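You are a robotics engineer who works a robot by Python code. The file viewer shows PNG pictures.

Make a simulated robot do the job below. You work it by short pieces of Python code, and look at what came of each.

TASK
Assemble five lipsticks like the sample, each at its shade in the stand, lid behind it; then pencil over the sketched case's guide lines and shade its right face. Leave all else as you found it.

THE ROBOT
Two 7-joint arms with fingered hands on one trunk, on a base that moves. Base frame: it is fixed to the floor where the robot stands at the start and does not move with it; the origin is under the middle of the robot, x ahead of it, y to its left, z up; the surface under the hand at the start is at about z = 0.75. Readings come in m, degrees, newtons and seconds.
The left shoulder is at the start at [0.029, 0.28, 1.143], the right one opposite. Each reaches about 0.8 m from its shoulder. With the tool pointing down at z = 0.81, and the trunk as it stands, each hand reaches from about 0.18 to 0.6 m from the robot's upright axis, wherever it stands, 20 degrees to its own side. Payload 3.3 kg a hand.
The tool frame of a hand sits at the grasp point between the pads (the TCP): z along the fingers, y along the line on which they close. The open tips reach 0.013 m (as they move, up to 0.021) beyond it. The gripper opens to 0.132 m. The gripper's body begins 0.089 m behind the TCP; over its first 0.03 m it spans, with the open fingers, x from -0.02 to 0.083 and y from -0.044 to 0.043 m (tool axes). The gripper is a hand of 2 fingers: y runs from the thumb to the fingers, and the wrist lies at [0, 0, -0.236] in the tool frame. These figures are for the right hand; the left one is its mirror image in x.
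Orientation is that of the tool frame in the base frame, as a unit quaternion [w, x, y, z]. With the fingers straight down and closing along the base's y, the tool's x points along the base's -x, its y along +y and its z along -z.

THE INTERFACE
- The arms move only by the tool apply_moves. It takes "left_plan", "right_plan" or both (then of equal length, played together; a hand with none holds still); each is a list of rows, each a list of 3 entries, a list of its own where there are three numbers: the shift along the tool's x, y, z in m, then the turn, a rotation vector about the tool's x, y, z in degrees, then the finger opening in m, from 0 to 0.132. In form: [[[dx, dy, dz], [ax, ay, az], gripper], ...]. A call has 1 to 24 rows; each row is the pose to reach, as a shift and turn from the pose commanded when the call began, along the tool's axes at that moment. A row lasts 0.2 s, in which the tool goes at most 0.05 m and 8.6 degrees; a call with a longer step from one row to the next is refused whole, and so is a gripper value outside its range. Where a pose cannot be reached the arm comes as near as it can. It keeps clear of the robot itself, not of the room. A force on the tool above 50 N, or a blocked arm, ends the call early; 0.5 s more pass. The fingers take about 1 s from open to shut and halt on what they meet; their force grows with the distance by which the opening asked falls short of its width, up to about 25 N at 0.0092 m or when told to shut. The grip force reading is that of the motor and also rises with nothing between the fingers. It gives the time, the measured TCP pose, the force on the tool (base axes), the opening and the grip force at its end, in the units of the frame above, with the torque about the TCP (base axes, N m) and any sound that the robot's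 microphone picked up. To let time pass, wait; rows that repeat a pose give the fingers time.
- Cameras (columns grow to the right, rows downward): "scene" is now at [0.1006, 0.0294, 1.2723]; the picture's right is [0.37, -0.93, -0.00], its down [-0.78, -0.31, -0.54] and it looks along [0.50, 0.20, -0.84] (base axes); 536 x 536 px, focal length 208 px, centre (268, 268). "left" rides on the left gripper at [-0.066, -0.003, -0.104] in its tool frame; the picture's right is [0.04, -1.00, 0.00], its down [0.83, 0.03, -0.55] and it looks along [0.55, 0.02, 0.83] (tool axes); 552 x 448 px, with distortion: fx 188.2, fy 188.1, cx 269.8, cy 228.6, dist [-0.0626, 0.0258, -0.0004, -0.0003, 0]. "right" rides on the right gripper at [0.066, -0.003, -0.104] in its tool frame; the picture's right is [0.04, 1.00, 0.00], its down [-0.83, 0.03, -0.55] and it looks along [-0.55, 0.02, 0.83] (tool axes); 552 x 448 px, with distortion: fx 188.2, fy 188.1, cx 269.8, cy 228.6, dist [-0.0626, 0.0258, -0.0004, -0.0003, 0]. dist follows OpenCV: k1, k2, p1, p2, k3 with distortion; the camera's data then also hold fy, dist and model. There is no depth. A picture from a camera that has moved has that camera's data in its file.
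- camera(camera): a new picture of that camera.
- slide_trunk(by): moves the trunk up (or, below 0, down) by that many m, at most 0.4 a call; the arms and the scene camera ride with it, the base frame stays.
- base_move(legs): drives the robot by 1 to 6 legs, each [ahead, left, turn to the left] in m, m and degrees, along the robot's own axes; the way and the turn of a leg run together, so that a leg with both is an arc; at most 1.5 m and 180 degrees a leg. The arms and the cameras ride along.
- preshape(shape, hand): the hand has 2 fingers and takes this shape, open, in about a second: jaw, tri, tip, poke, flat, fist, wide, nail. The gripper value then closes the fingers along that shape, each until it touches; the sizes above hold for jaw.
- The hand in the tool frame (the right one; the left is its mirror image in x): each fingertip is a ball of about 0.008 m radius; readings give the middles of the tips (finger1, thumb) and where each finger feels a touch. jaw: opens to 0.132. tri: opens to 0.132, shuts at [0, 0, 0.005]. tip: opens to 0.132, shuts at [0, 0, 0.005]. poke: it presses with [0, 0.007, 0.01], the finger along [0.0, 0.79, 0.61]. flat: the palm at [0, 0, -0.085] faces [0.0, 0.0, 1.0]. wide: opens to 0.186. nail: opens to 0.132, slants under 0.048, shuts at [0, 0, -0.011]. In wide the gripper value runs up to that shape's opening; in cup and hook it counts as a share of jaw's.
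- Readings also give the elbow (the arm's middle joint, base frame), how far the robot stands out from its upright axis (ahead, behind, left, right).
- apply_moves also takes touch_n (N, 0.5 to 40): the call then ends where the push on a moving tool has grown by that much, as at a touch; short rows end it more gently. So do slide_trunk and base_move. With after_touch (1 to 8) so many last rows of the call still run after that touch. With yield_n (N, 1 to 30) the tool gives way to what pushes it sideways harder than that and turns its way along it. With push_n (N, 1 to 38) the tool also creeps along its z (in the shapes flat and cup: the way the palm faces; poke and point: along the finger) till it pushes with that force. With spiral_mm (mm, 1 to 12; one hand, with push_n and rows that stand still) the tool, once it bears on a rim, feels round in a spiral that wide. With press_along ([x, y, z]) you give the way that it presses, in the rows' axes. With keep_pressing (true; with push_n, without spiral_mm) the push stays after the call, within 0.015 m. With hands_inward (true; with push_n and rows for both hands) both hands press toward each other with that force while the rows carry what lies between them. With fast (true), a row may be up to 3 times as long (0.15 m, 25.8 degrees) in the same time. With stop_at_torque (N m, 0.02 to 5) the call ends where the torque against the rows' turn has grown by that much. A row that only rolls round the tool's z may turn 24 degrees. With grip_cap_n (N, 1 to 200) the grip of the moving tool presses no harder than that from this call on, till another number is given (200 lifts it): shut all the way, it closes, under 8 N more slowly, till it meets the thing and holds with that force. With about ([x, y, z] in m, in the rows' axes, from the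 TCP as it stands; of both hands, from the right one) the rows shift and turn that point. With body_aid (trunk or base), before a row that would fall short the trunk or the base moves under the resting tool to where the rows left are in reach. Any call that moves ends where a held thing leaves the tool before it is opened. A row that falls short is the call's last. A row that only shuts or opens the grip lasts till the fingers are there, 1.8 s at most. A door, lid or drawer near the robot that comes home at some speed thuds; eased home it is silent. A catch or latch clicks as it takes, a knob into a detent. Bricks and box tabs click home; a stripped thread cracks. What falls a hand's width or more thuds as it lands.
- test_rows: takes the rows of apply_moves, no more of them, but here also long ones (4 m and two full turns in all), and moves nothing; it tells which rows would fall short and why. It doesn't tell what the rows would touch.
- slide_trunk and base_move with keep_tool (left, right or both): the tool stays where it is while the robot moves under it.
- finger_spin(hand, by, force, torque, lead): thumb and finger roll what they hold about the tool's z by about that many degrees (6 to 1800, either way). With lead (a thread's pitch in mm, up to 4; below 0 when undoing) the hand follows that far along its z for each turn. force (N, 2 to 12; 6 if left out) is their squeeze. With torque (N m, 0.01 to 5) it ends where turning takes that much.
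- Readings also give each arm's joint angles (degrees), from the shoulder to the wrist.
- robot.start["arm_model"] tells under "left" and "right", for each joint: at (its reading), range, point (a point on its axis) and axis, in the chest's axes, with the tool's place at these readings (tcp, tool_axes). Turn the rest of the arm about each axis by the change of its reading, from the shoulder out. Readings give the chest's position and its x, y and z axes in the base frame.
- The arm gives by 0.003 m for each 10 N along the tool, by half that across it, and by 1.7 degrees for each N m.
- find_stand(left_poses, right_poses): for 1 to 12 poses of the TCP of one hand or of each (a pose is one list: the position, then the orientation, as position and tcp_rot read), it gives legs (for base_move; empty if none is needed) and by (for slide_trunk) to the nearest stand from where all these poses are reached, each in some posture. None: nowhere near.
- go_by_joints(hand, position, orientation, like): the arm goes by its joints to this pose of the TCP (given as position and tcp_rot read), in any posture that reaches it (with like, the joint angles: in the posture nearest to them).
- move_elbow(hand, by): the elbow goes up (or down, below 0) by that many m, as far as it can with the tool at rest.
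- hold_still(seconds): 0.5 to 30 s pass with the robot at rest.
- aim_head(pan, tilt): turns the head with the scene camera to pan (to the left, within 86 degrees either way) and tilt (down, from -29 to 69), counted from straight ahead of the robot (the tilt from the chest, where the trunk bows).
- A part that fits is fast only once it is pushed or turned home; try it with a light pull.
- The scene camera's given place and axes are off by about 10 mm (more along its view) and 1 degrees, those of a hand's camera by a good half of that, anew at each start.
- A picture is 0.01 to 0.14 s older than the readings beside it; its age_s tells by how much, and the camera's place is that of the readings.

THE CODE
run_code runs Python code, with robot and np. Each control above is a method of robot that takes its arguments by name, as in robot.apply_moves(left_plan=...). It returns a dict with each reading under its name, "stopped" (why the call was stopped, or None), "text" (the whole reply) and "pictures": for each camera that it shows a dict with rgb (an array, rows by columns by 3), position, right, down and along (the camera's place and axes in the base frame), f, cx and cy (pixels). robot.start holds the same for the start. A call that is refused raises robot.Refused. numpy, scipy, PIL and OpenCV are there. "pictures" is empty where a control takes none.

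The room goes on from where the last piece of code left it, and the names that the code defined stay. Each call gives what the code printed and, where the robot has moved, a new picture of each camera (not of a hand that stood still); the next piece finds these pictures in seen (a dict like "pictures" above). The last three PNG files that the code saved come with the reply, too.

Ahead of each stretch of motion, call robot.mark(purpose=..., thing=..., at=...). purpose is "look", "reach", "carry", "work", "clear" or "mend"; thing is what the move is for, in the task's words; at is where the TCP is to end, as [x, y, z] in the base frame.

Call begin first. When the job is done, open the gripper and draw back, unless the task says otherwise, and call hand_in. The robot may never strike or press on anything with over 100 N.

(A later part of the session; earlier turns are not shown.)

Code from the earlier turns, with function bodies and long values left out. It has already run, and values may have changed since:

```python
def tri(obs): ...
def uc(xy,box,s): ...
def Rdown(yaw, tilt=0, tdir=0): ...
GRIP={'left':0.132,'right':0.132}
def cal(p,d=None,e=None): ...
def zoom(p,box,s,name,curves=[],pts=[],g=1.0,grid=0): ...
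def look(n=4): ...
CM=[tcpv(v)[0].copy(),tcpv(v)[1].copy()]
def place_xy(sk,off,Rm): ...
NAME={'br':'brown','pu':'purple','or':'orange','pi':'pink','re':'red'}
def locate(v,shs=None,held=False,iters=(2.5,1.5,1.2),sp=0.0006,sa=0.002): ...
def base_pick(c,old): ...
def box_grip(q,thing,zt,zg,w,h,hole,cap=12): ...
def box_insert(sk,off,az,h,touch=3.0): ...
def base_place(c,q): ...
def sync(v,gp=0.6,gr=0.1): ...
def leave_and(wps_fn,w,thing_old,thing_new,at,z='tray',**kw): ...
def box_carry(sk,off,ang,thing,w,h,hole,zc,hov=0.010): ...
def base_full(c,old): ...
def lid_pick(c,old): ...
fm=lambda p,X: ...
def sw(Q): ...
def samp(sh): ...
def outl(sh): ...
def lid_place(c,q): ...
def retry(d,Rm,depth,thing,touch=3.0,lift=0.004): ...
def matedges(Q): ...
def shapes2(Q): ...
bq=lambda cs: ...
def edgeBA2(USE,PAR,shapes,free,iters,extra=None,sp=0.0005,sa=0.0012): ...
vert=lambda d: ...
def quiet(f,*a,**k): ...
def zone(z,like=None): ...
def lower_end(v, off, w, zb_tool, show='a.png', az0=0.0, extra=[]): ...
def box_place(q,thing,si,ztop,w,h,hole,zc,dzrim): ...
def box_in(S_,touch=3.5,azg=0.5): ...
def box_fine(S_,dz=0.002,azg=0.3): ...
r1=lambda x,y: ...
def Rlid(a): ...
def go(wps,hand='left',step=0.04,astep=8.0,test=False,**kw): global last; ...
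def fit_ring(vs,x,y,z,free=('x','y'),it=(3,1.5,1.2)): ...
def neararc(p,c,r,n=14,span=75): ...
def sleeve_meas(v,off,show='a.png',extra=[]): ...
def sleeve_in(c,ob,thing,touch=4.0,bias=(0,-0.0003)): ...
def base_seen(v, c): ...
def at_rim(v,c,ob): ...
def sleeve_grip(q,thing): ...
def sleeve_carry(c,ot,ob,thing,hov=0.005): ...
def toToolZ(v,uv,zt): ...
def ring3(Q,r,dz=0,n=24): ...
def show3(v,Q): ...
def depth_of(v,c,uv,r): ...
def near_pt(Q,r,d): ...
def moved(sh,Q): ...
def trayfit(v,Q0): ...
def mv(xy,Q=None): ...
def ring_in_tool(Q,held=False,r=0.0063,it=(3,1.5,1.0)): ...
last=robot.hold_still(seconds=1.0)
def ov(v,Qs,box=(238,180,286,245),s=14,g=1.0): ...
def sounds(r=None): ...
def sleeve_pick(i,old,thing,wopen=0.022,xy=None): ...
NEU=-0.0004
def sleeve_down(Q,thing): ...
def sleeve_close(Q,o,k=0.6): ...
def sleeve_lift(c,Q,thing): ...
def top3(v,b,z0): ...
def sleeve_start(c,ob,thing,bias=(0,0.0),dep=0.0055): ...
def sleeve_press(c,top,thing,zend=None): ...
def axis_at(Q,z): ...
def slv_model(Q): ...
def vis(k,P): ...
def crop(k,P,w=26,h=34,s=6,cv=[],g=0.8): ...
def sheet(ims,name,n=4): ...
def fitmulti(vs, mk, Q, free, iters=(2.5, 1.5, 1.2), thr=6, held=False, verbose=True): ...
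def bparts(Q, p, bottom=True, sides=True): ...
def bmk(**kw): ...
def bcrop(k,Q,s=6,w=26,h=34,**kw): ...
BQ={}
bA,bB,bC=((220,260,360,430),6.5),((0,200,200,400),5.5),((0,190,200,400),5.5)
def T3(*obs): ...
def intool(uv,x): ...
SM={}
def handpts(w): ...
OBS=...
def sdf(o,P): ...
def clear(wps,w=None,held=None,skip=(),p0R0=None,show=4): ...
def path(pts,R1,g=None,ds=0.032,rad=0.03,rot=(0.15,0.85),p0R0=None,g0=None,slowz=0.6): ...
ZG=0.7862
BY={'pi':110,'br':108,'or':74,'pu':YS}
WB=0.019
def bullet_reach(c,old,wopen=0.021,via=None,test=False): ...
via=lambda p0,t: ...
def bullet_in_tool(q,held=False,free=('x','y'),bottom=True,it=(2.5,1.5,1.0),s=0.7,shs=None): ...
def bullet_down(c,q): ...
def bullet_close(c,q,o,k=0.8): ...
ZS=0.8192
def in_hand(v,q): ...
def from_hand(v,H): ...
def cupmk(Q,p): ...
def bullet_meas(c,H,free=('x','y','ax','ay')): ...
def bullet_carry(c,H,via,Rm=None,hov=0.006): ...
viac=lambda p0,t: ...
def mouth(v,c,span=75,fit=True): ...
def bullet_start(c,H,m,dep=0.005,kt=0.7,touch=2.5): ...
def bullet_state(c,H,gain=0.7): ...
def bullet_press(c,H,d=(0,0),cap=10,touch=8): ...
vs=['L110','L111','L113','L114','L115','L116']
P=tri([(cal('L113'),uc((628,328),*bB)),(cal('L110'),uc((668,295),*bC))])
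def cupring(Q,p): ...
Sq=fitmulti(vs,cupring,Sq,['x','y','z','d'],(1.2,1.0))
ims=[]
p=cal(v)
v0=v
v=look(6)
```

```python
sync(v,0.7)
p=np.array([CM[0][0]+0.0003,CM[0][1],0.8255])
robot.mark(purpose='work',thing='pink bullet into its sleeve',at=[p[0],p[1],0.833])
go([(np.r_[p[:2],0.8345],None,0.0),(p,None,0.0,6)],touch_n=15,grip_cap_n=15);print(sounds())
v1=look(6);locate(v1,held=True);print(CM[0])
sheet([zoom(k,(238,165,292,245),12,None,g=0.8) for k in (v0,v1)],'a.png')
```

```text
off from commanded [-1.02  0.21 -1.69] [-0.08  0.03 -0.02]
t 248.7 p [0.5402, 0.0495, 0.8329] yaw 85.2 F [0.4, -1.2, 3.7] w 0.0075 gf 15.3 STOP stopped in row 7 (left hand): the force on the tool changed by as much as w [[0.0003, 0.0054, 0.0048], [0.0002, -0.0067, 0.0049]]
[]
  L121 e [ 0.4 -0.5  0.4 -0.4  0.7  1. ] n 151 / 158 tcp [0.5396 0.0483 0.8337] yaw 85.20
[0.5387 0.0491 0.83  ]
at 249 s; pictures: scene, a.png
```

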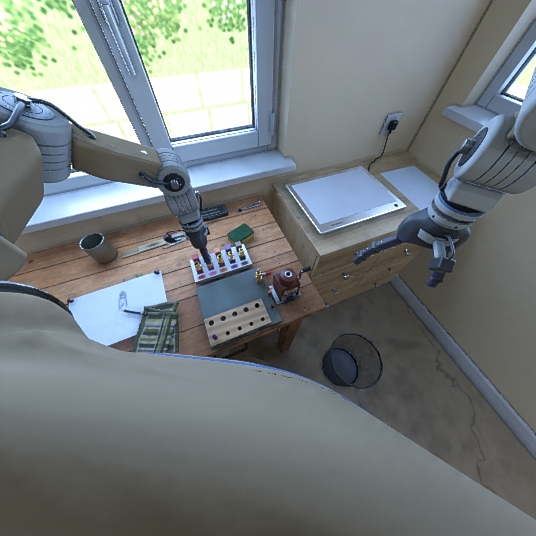

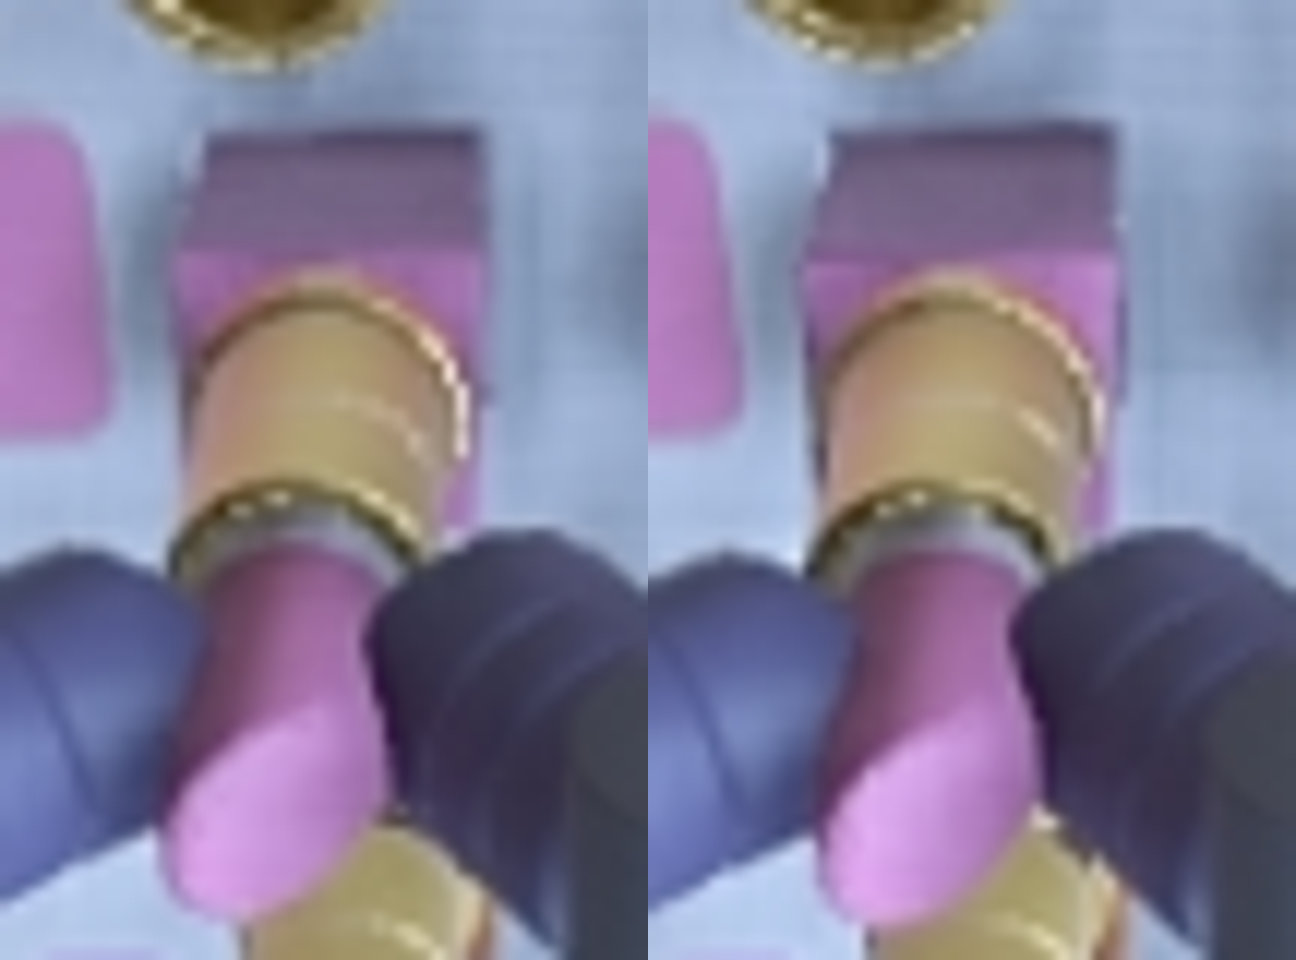

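```python
CM[0][2]=0.8325
def done_bullet(c): OBS['w'+c]=('c',SM[c]['x'],SM[c]['y'],0.006,0.851)
done_bullet('pi');OBS['sample']=('c',0.4152,-0.084,0.007,0.849);OBS['sampleS']=('c',0.4152,-0.084,0.009,0.818);OBS['sampleB']=('c',0.4152,-0.084,0.015,0.791)
via=lambda p0,t:[p0+[0,0,0.045],(0.38,-0.01,0.868),np.r_[t[:2],0.858]]
bullet_reach('br','pink bullet in its sleeve',wopen=0.019,via=via,test=True)
v,q=bullet_reach('br','pink bullet in its sleeve',wopen=0.019,via=via)
```

```text
clear [(1.8, 'wpi'), (20.5, 'bor'), (21.8, 'spi'), (31.6, 'sharp')]
13 rows
14 ['every row is in reach', 'left fingertips at the last pose, as now bent (base frame): [[0.295, -0.084, 0.811], [0.316, -0.077, 0.812]]']
clear [(1.8, 'wpi'), (20.5, 'bor'), (21.8, 'spi'), (31.6, 'sharp')]
13 rows
Traceback (most recent call last):
  File "code158", line 6, in <module>
    v,q=bullet_reach('br','pink bullet in its sleeve',wopen=0.019,via=via)
        ~~~~~~~~~~~~^^^^^^^^^^^^^^^^^^^^^^^^^^^^^^^^^^^^^^^^^^^^^^^^^^^^^^
  File "code146", line 8, in bullet_reach
    assert m>3
           ^^^
AssertionError
at 249 s; pictures: scene
```

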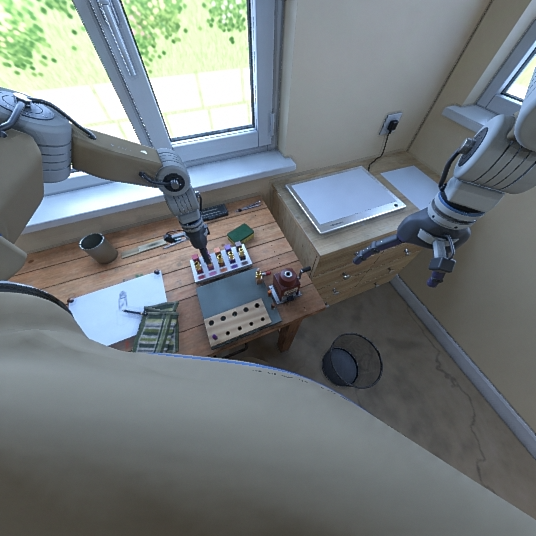

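```python
via=lambda p0,t:[p0+[0,0,0.056],(0.38,-0.01,0.868),np.r_[t[:2],0.858]]
v,q=bullet_reach('br','pink bullet in its sleeve',wopen=0.021,via=via)
```

```text
clear [(4.0, 'wpi'), (20.5, 'bor'), (23.1, 'spi'), (31.6, 'sharp')]
13 rows
t 249.7 p [0.5391, 0.0503, 0.8306] yaw 85.2 F [0.4, 0.3, 0.0] w 0.021 gf 0.1  
t 253.0 p [0.3035, -0.0808, 0.8166] yaw 108.1 F [-0.6, 0.5, -0.2] w 0.0194 gf 0.0  
  L122 e [-0.   0.4 -0.1  0.5  0.6  0.4] n 100 / 106 tcp [ 0.3035 -0.0814  0.817 ] yaw 108.06
  off from commanded [-1.34 -0.51 -0.2 ] [-0.08 -0.12  0.06]
{'x': 0.3046, 'y': -0.0804} n 41 med 0.27
moved 0.00013334906131915554
at 253 s; pictures: scene, left, a.png
```

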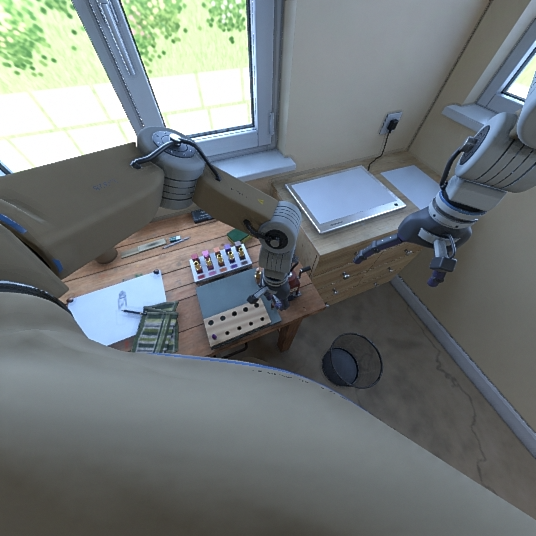

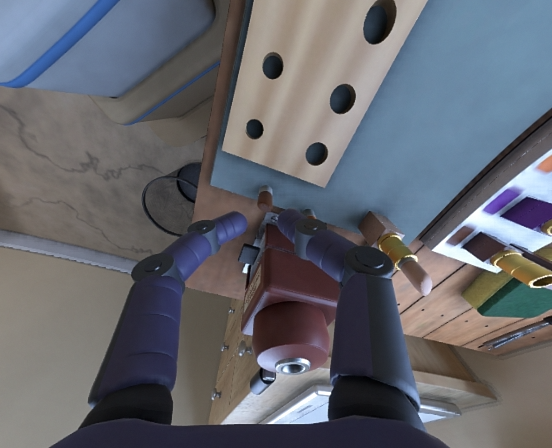

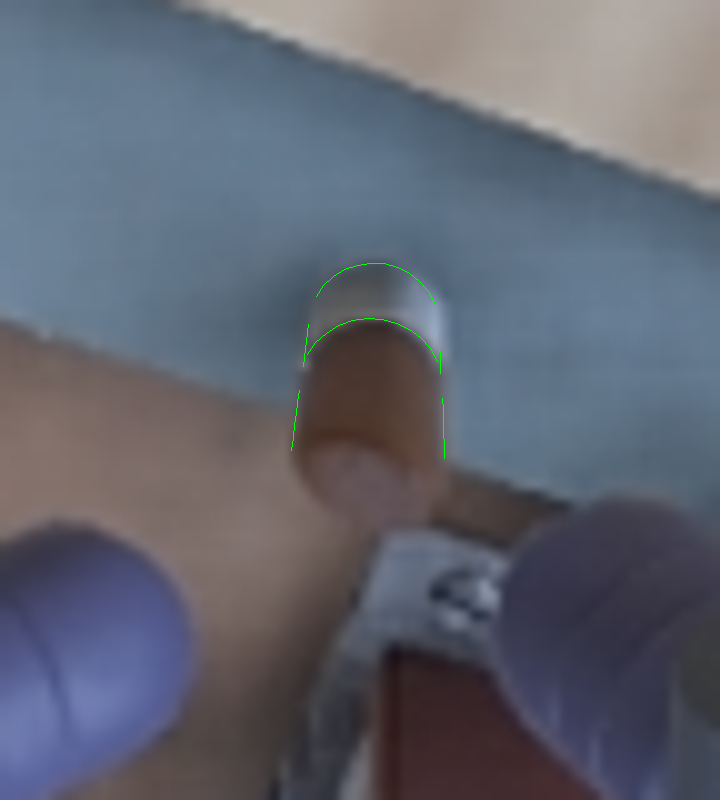

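```python
v,q,o=bullet_down('br',q)
```

```text
t 254.2 p [0.3059, -0.0804, 0.786] yaw 108.1 F [0.0, -0.1, 0.1] w 0.0194 gf 0.0  
  L123 e [-0.4  0.  -0.5  0.   0.7 -0.8] n 82 / 90 tcp [ 0.3047 -0.0805  0.7851] yaw 107.97
  off from commanded [ 0.13  0.4  -1.14] [ 0.06  0.03 -0.03]
{'x': 0.3046, 'y': -0.0804} n 37 med 0.15
axis at the tips, in tool [-0.04  0.1   5.  ] tips [[-0.0002, 0.0179, 0.0047], [-0.0003, -0.0183, 0.0047]]
at 254 s; pictures: scene, left, a.png
```

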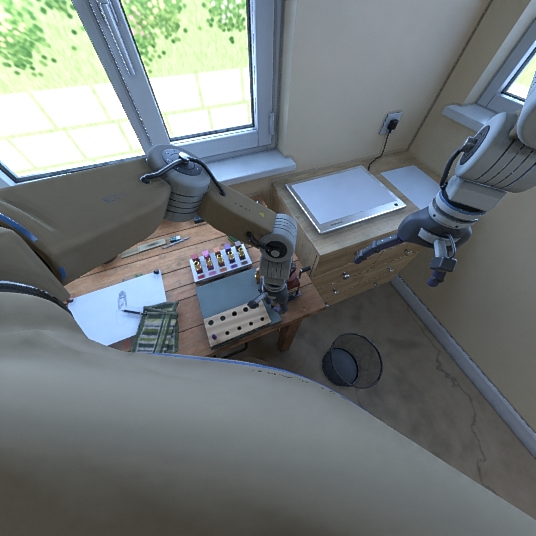

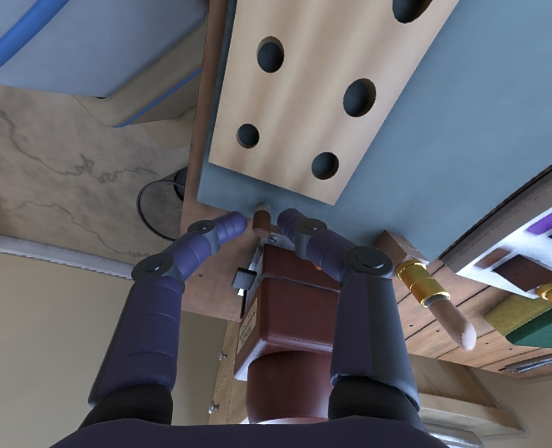

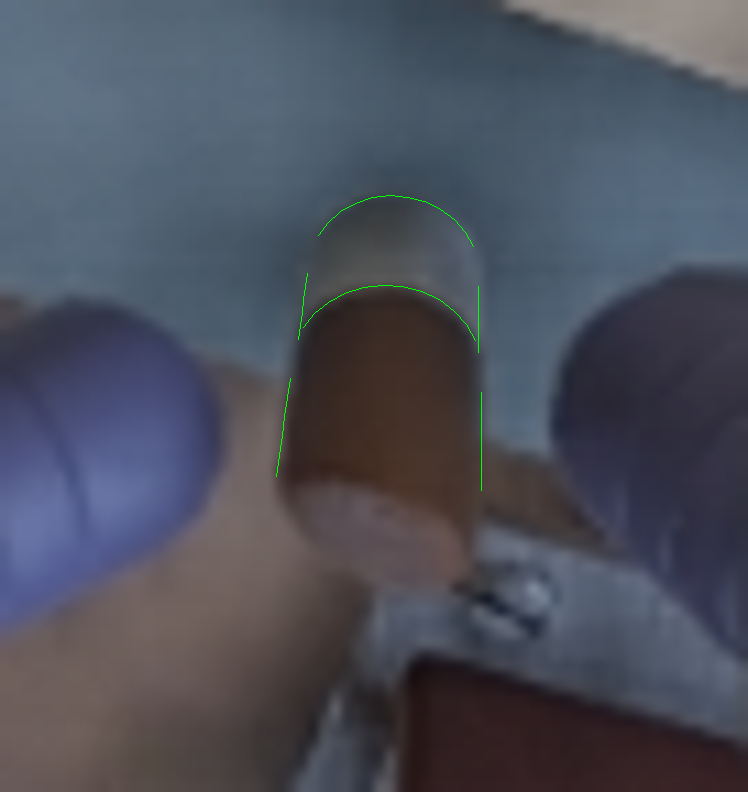

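```python
v,q,o=bullet_close('br',q,o,k=0.5)
```

```text
t 255.8 p [0.3064, -0.0791, 0.7846] yaw 108.1 F [0.4, 0.0, -0.4] w 0.0076 gf 5.1  [[-0.0003, 0.0065, 0.0046], [0.0012, -0.0054, 0.0049]]
  L124 e [-0.8  0.2  0.4 -0.1 -0.3 -0.8] n 84 / 88 tcp [ 0.3055 -0.0798  0.7853] yaw 107.96
  off from commanded [ 0.95  0.96 -0.85] [ 0.08 -0.03 -0.04]
{'x': 0.3048, 'y': -0.0805, 'ax': 2.3684, 'ay': -1.5063} n 32 med 0.12
axis at the tips, in tool [0.67 1.14 5.06] tips [[-0.0001, 0.0128, 0.0051], [-0.0002, -0.0108, 0.0057]]
at 256 s; pictures: scene, left, a.png
```

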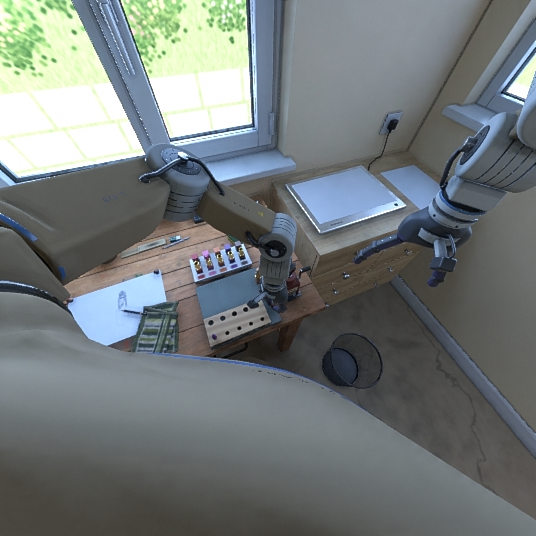

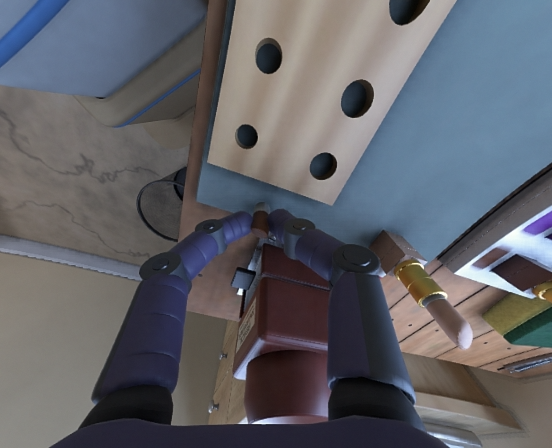

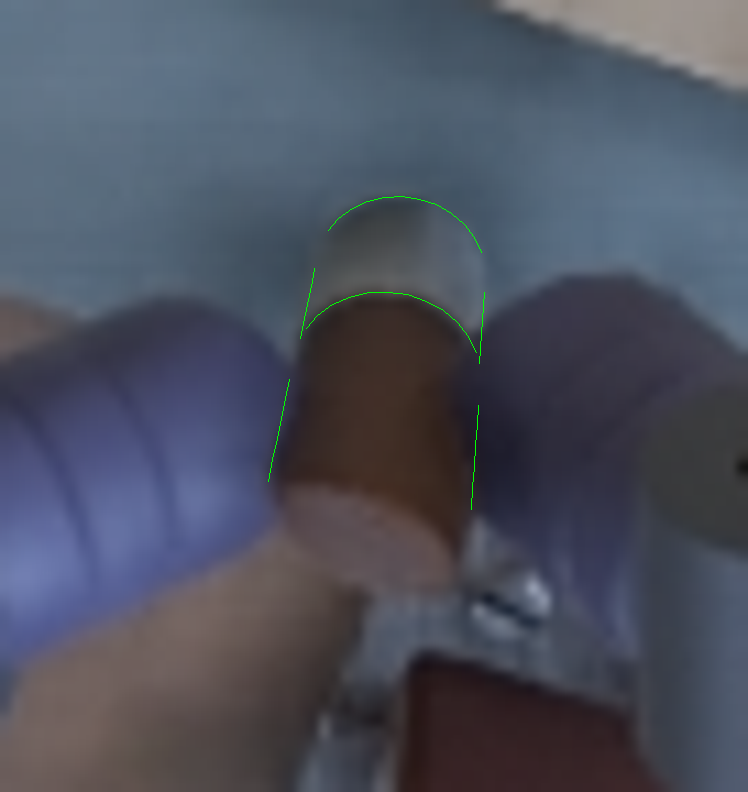

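```python
H=in_hand(v,q)
viac=lambda p0,t:[np.r_[p0[:2],0.846],(0.41,-0.028,0.864),np.r_[t[:2],0.866]]
v,H,m=bullet_carry('br',H,viac)
```

```text
clear [(4.1, 'sbr'), (19.4, 'bor'), (21.0, 'rack'), (26.6, 'spu')]
t 259.8 p [0.531, -0.0708, 0.8509] yaw 85.5 F [0.6, 0.3, 0.2] w 0.0077 gf 4.8  [[0.0004, 0.0067, 0.0055], [0.001, -0.0049, 0.0047]]
  L125 e [0.  0.1 0.6 0.3 1.2 1. ] n 97 / 106 tcp [ 0.53   -0.0712  0.8526] yaw 85.35
  off from commanded [ 0.3  -0.63  1.69] [-0.17  0.01  0.07]
{'x': 0.5289, 'y': -0.0717, 'ax': 0.7092, 'ay': -2.3036} n 33 med 0.13
{'x': 0.5297, 'y': -0.0698} n 19 med 0.13
cup top in tool [ 0.56  1.01 12.64] axis [ 0.019  0.039 -0.999] bottom-mouth [-0.24 -1.74  7.69] mouth-SM [0.39 0.77]
at 260 s; pictures: scene, left, a.png
```

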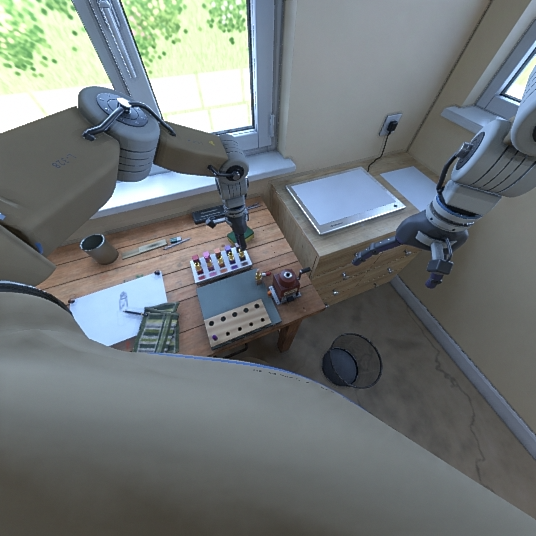

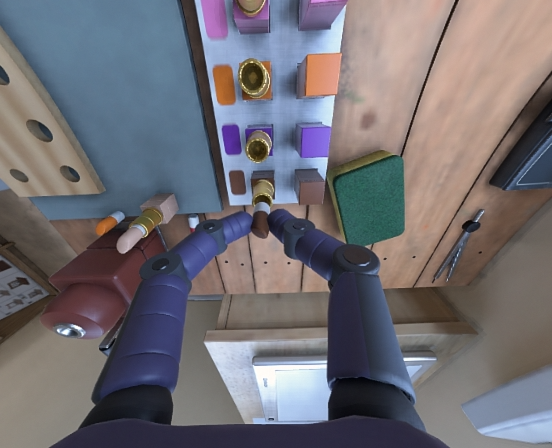

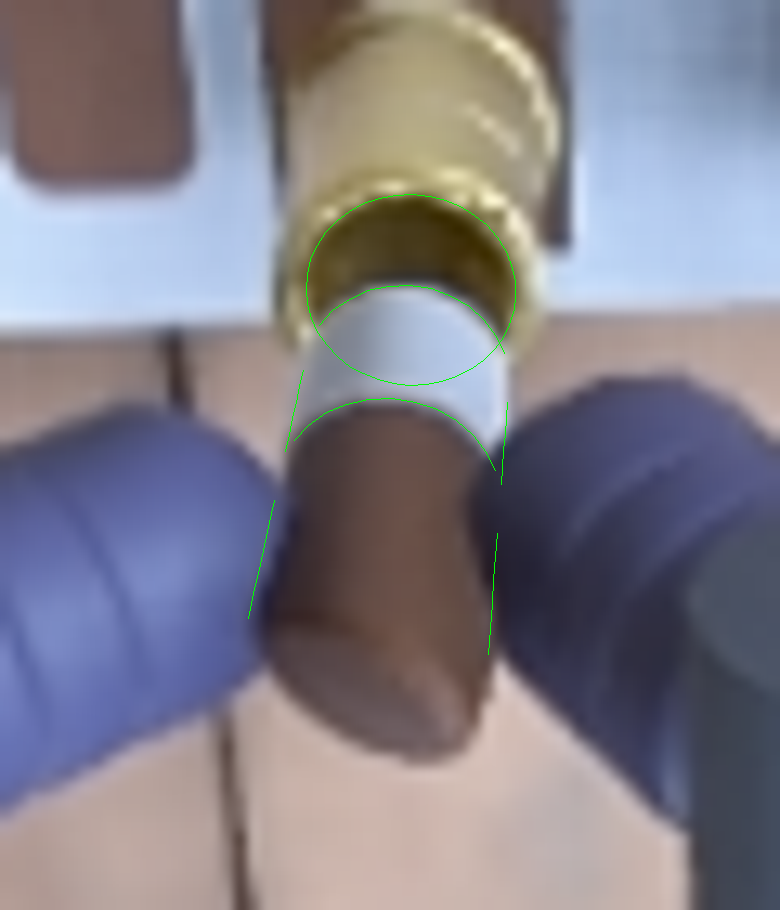

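```python
v,q,m=bullet_start('br',H,(0.5296,-0.0700))
```

```text
correction [1.01 1.48]
t 261.4 p [0.5322, -0.0697, 0.84] yaw 85.6 F [-0.6, -0.3, -0.1] w 0.0077 gf 5.0  [[-0.0003, 0.0069, 0.0051], [0.0007, -0.0053, 0.0047]]
[]
  L126 e [-0.3 -0.1 -0.  -0.3  0.5  0.5] n 95 / 98 tcp [ 0.5313 -0.0695  0.8403] yaw 85.46
  off from commanded [ 0.44 -0.08  0.4 ] [-0.15 -0.05  0.16]
{'x': 0.5298, 'y': -0.0702} n 11 med 0.12
{'x': 0.5296, 'y': -0.0699} n 2 med 0.0
cup top in tool [ 0.58  1.07 12.64] nominal bottom-mouth [ 0.51 -0.23 -4.6 ] mouth-SM [0.26 0.68]
at 261 s; pictures: scene, left, a.png
```

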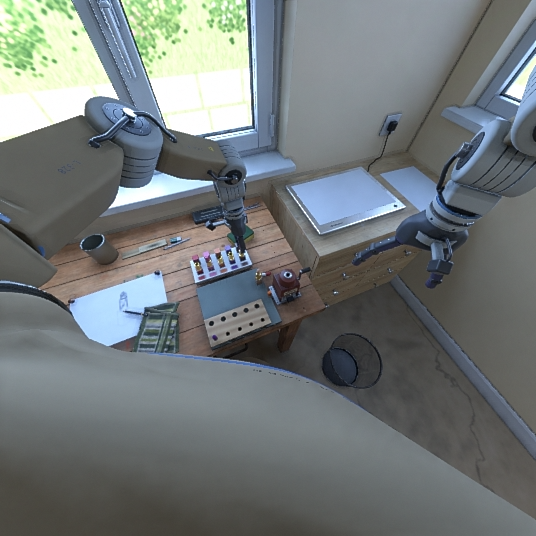

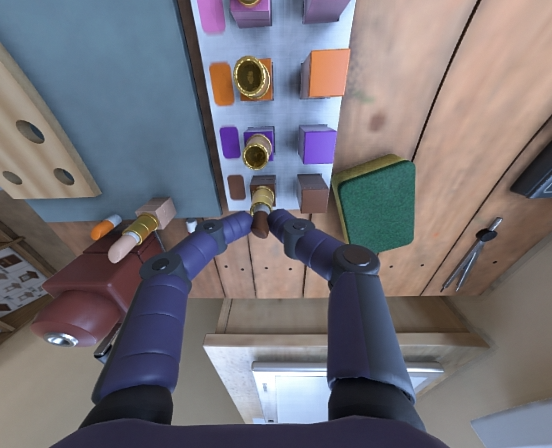

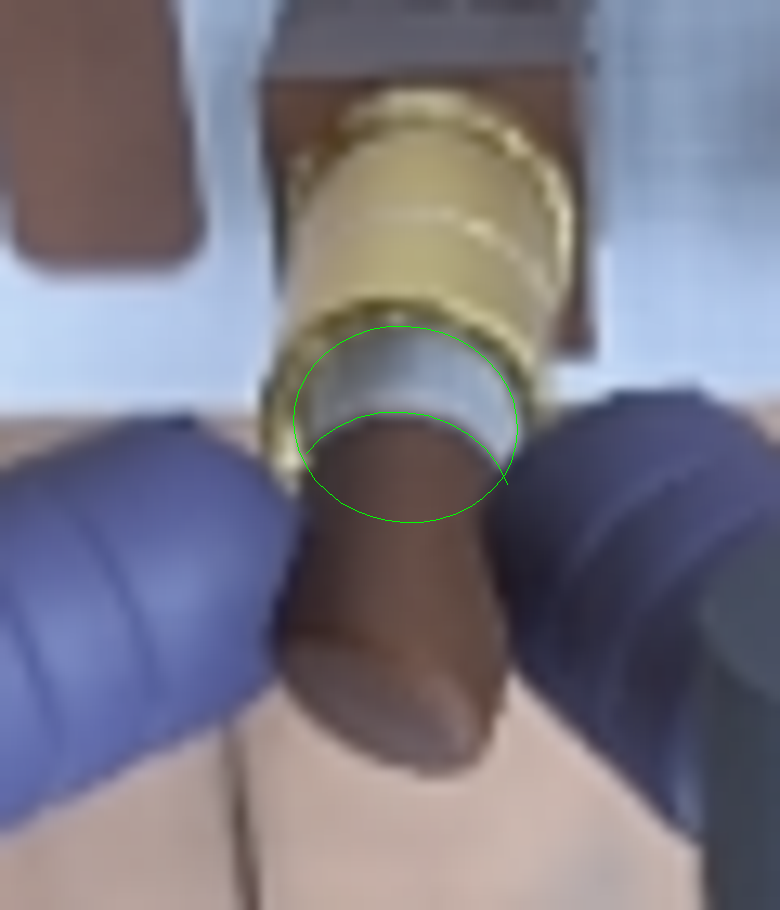

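```python
v,q,m=bullet_press('br',H,(-0.0002,0.0001),cap=12,touch=12)
```

```text
t 262.9 p [0.531, -0.0717, 0.8329] yaw 85.6 F [1.4, 1.5, 10.8] w 0.0083 gf 11.8  [[-0.0001, 0.007, 0.0036], [0.0007, -0.0048, 0.0045]]
[] expected end 0.8334
  L127 e [-0.1  0.5  0.3  0.8  1.4 -0.1] n 83 / 88 tcp [ 0.5309 -0.0705  0.8333] yaw 85.46
  off from commanded [-0.08 -1.14  4.92] [-0.1  -0.24  0.15]
{'x': 0.5293, 'y': -0.0719} n 10 med 0.07
{'x': 0.531, 'y': -0.0702} n 12 med 0.19
cup top in tool [ 1.33  1.13 12.65] nominal bottom-mouth [ -1.26  -0.97 -11.58] mouth-SM [1.7  0.42]
at 263 s; pictures: scene, left, a.png
```

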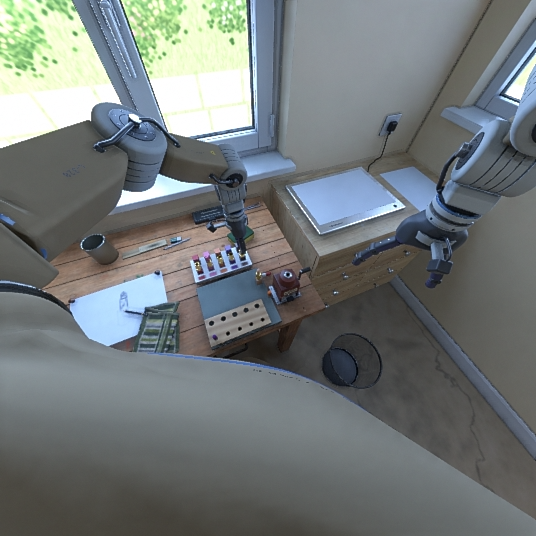

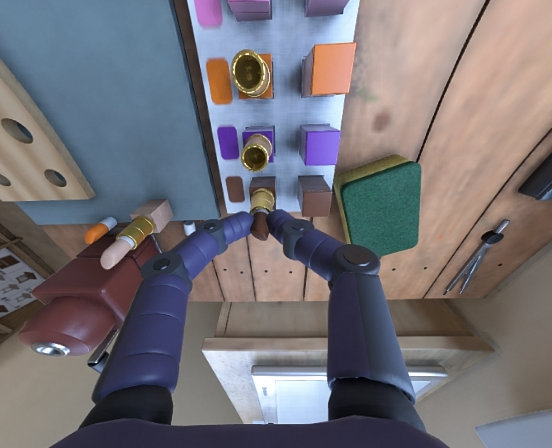

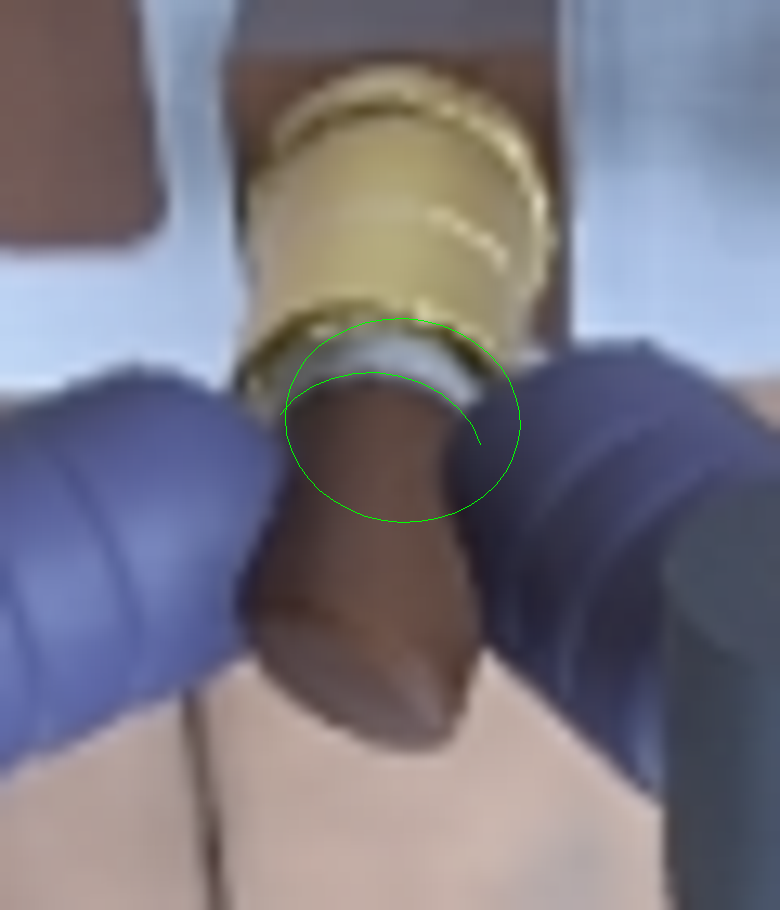

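```python
def leave_and(wps_fn,w,thing_old,thing_new,at,z='tray',rise=0.0,**kw):
    robot.mark(purpose='clear',thing=thing_old,at=(CM[0]+[0,0,rise]).tolist());GRIP['left']=w
    go([(CM[0]+[0,0,rise],None,w),(None,None,w)] if rise else [(None,None,w)])
    robot.mark(purpose='reach',thing=thing_new,at=[float(a) for a in at])
    return go(wps_fn(),**kw)
def bullet_reach(c,old,wopen=0.021,via=None,test=False,rise=0.0,hover=0.031):
    q=BQ[c];Rm=Rdown(BY[c]);tgt=place_xy((q['x'],q['y']),(NEU,0),Rm)+[0,0,ZG];p0=CM[0]+[0,0,rise]
    wps=path(via(p0,tgt)+[tgt+[0,0,hover+0.013]],Rm,g=WB,g0=wopen,p0R0=(p0,CM[1]))+[(tgt+[0,0,hover],Rm,WB,2)]
    m=clear(wps[1:],wopen,skip=('b'+c,),p0R0=wps[0][:2]);print(len(wps),'rows')
    if test: return go(wps,test=True)
    assert m>3
    leave_and(lambda:wps,wopen,old,NAME[c]+' bullet',tgt,rise=rise,grip_cap_n=5)
    v=look();locate(v);sync(v,0.5)
    q=fitmulti([v],bmk(bottom=c!='pu'),q,['x','y'],(3,2,1.5,1.0));print('moved',np.hypot(q['x']-BQ[c]['x'],q['y']-BQ[c]['y']))
    bcrop(v,q,10,36,40,bottom=c!='pu').save('a.png');return v,q
done_bullet('br');print(CM[0])
via=lambda p0,t:[p0+[0,0,0.056],(t[0]-0.002,t[1]+0.008,0.892)]
bullet_reach('or','brown bullet in its sleeve',wopen=0.021,via=via,test=True,rise=0.0045)
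```

```text
[ 0.531  -0.0694  0.8284]
clear [(3.5, 'wbr'), (11.1, 'sharp'), (13.6, 'sample'), (18.7, 'sharpT')]
12 rows
13 ['every row is in reach', 'left fingertips at the last pose, as now bent (base frame): [[0.338, -0.089, 0.813], [0.359, -0.095, 0.813]]']
at 263 s; pictures: scene
```

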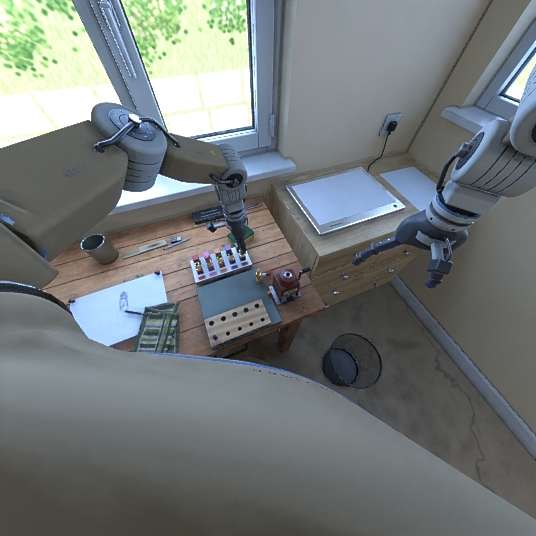

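```python
v,q=bullet_reach('or','brown bullet in its sleeve',wopen=0.022,via=via,rise=0.0045)
tg=place_xy((q['x'],q['y']),(NEU,-0.0001),CM[1])+[0,0,ZG];clear([(tg,None,0.019)],0.019,skip=('bor','rack'))
```

```text
clear [(4.0, 'wbr'), (11.1, 'sharp'), (13.6, 'sample'), (18.7, 'sharpT')]
12 rows
t 263.8 p [0.5306, -0.069, 0.8324] yaw 85.6 F [-0.6, 0.5, -0.4] w 0.0219 gf 0.1  
t 267.2 p [0.3494, -0.0921, 0.8157] yaw 74.2 F [0.0, -0.2, 0.9] w 0.0209 gf 0.0  
  L128 e [-0.5  0.3  0.4  1.1  1.3  0. ] n 96 / 98 tcp [ 0.3483 -0.092   0.8167] yaw 74.12
  off from commanded [-1.02  0.59 -0.54] [0.13 0.19 0.12]
{'x': 0.3496, 'y': -0.0922} n 44 med 0.1
moved 9.899567488543608e-05
clear [(7.6, 'sharp'), (10.1, 'sample'), (11.7, 'sampleS'), (12.7, 'sharpT')]
at 267 s; pictures: scene, left, a.png
```

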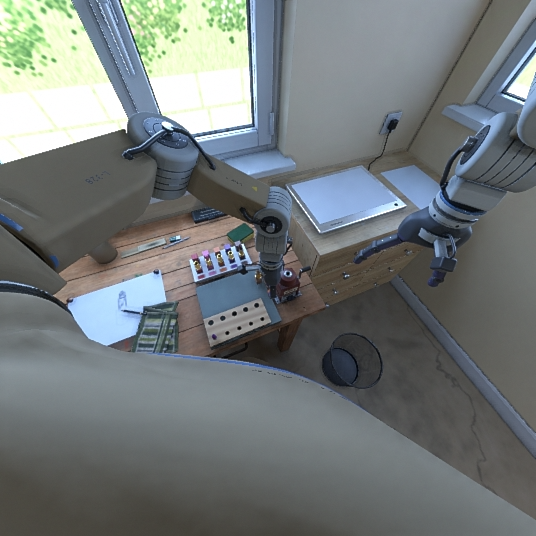

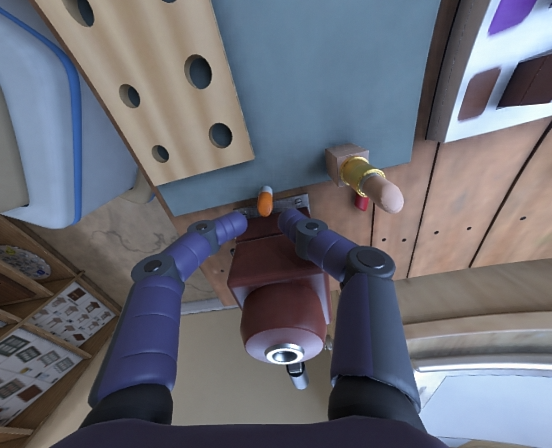

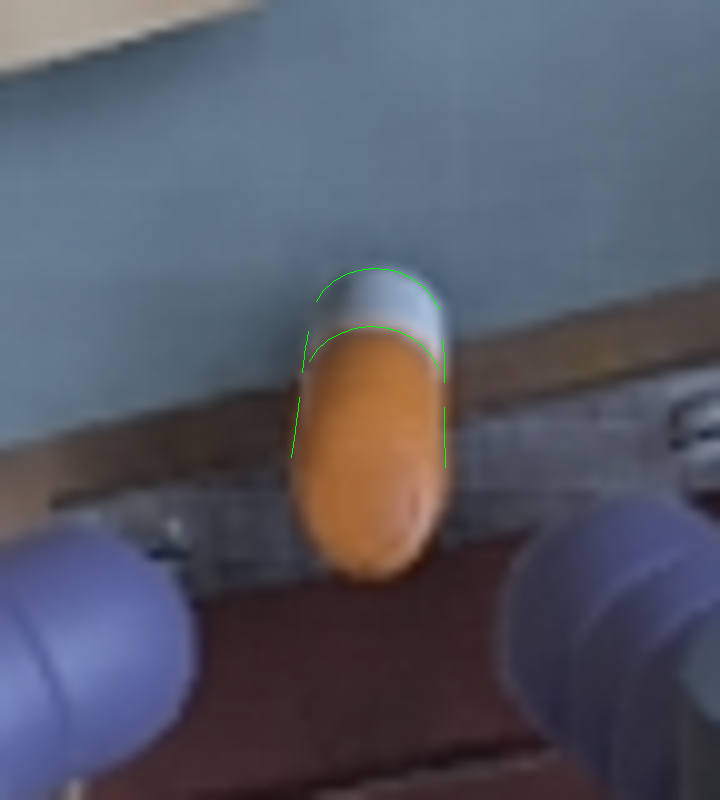

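```python
robot.mark(purpose='reach',thing='orange bullet',at=tg.tolist())
go([(tg+[0,0,0.023],None,None),(tg,None,None,3)],touch_n=4)
v,q,o=bullet_in_tool(q)
```

```text
t 268.8 p [0.3506, -0.0923, 0.7874] yaw 74.2 F [-0.3, 0.3, 0.0] w 0.0209 gf 0.1  
  L129 e [-0.1  0.4 -0.3  0.3 -0.1  0.3] n 71 / 73 tcp [ 0.35   -0.092   0.7872] yaw 74.24
  off from commanded [0.66 0.56 1.03] [0.28 0.12 0.23]
{'x': 0.3498, 'y': -0.0919} n 44 med 0.15
axis at the tips, in tool [0.04 0.23 5.  ] tips [[0.0, 0.0178, 0.0048], [0.0003, -0.0192, 0.0054]]
at 269 s; pictures: scene, left, a.png
```

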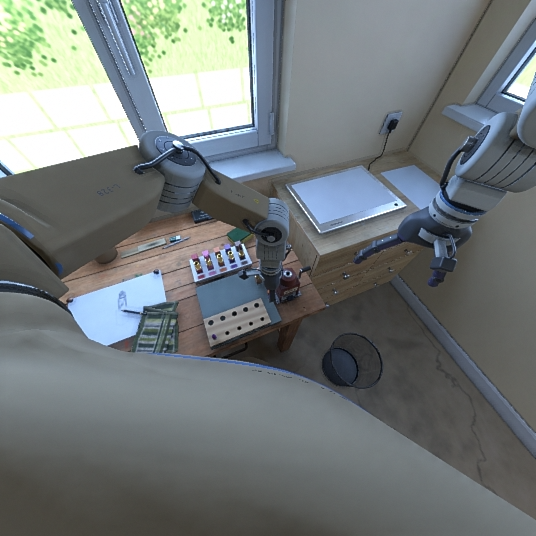

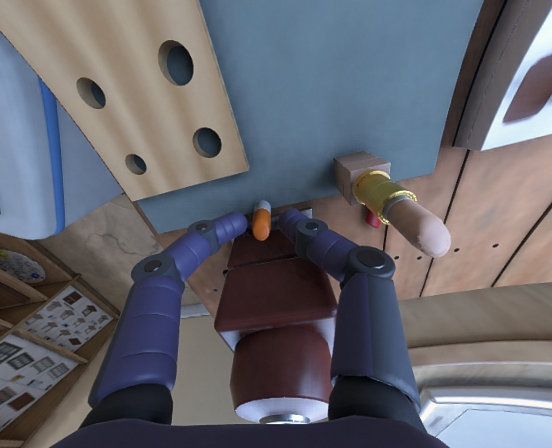

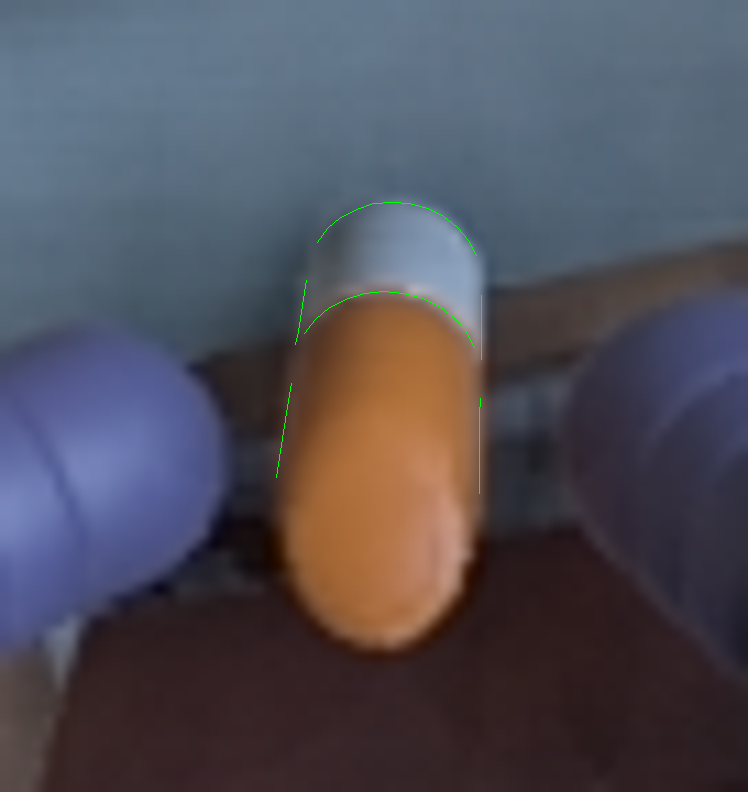

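```python
def bullet_close(c,q,o,k=0.8):
    d=CM[1]@np.array([o[0]-NEU,o[1]+0.0003,0])*k;d[2]=0
    go([(CM[0]+d,None,0.0)],grip_cap_n=5)
    return bullet_in_tool(q,held=True,free=('x','y','ax','ay'),bottom=True) if c!='pu' else bullet_in_tool(q,held=True,bottom=False)
v,q,o=bullet_close('or',q,o,k=0.6)
```

```text
t 270.1 p [0.3499, -0.0921, 0.7872] yaw 74.2 F [-0.5, -0.6, -0.8] w 0.0097 gf 5.2  [[0.0, 0.0067, 0.0047], [0.0002, -0.0044, 0.0055]]
  L130 e [-0.2  0.5 -0.5  0.9  0.2 -0.1] n 67 / 69 tcp [ 0.3488 -0.0923  0.7868] yaw 74.16
  off from commanded [-0.67 -0.02 -0.12] [0.1  0.08 0.13]
{'x': 0.3484, 'y': -0.092, 'ax': 0.6783, 'ay': -2.2201} n 38 med 0.13
axis at the tips, in tool [0.01 0.73 5.03] tips [[0.0003, 0.0129, 0.0043], [0.0003, -0.0126, 0.0036]]
at 270 s; pictures: scene, left, a.png
```

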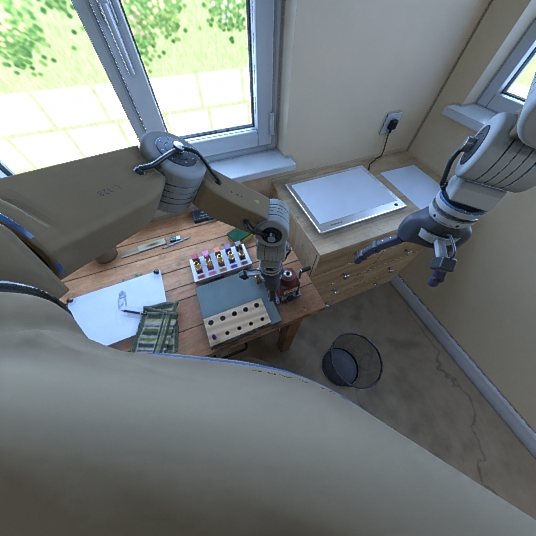

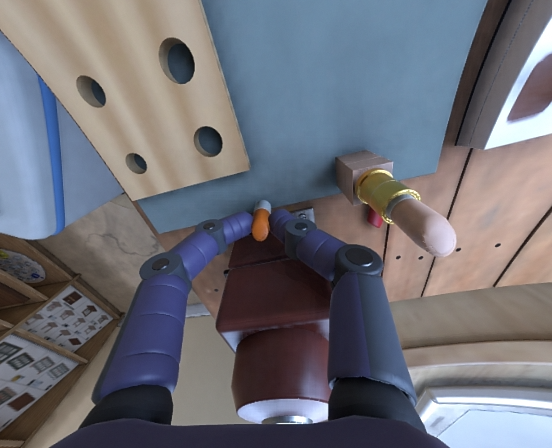

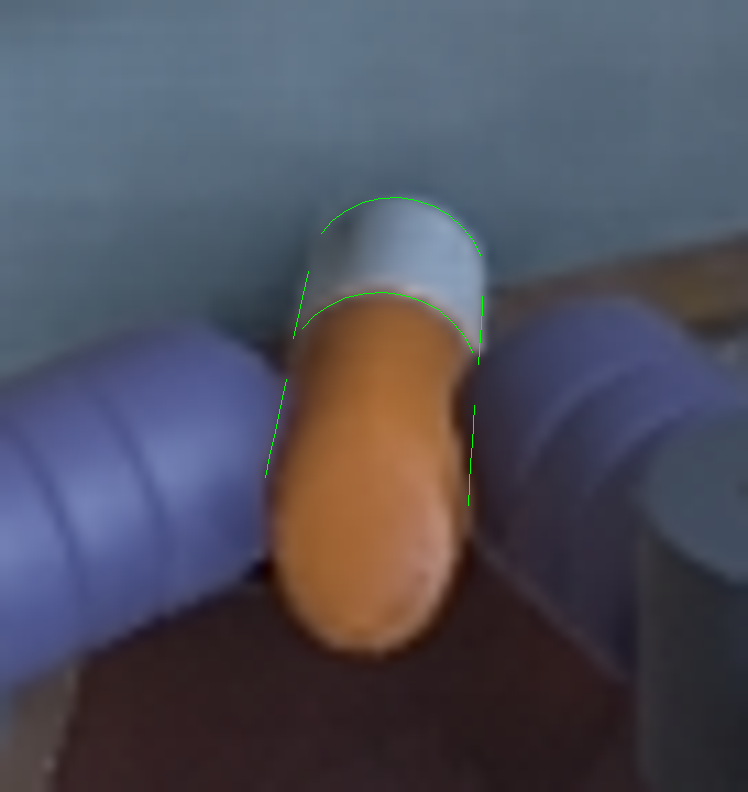

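```python
H=in_hand(v,q)
viac=lambda p0,t:[np.r_[p0[:2]+[0,0.002],0.862],(0.375,-0.025,0.868),(t[0]-0.06,t[1],0.868),np.r_[t[:2],0.866]]
v,H,m=bullet_carry('or',H,viac)
```

```text
clear [(5.6, 'sor'), (10.7, 'sharp'), (11.9, 'sample'), (18.5, 'sharpT')]
t 274.1 p [0.535, 0.0084, 0.8512] yaw 85.2 F [-0.1, 0.3, -0.4] w 0.0092 gf 4.9  [[0.0005, 0.0063, 0.004], [0.0, -0.0053, 0.0049]]
  L131 e [-0.  -0.4  0.1 -0.1 -0.1  0.9] n 139 / 148 tcp [0.5353 0.0073 0.8514] yaw 85.12
  off from commanded [ 0.22 -0.63 -1.  ] [-0.12  0.21 -0.16]
{'x': 0.5348, 'y': 0.0075, 'ax': 1.7144, 'ay': -2.2585} n 33 med 0.11
{'x': 0.5355, 'y': 0.0083} n 20 med 0.19
cup top in tool [-0.21  0.5  14.14] axis [ 0.035  0.04  -0.999] bottom-mouth [-0.22 -0.34  5.  ] mouth-SM [ 0.3 -0.1]
at 274 s; pictures: scene, left, a.png
```

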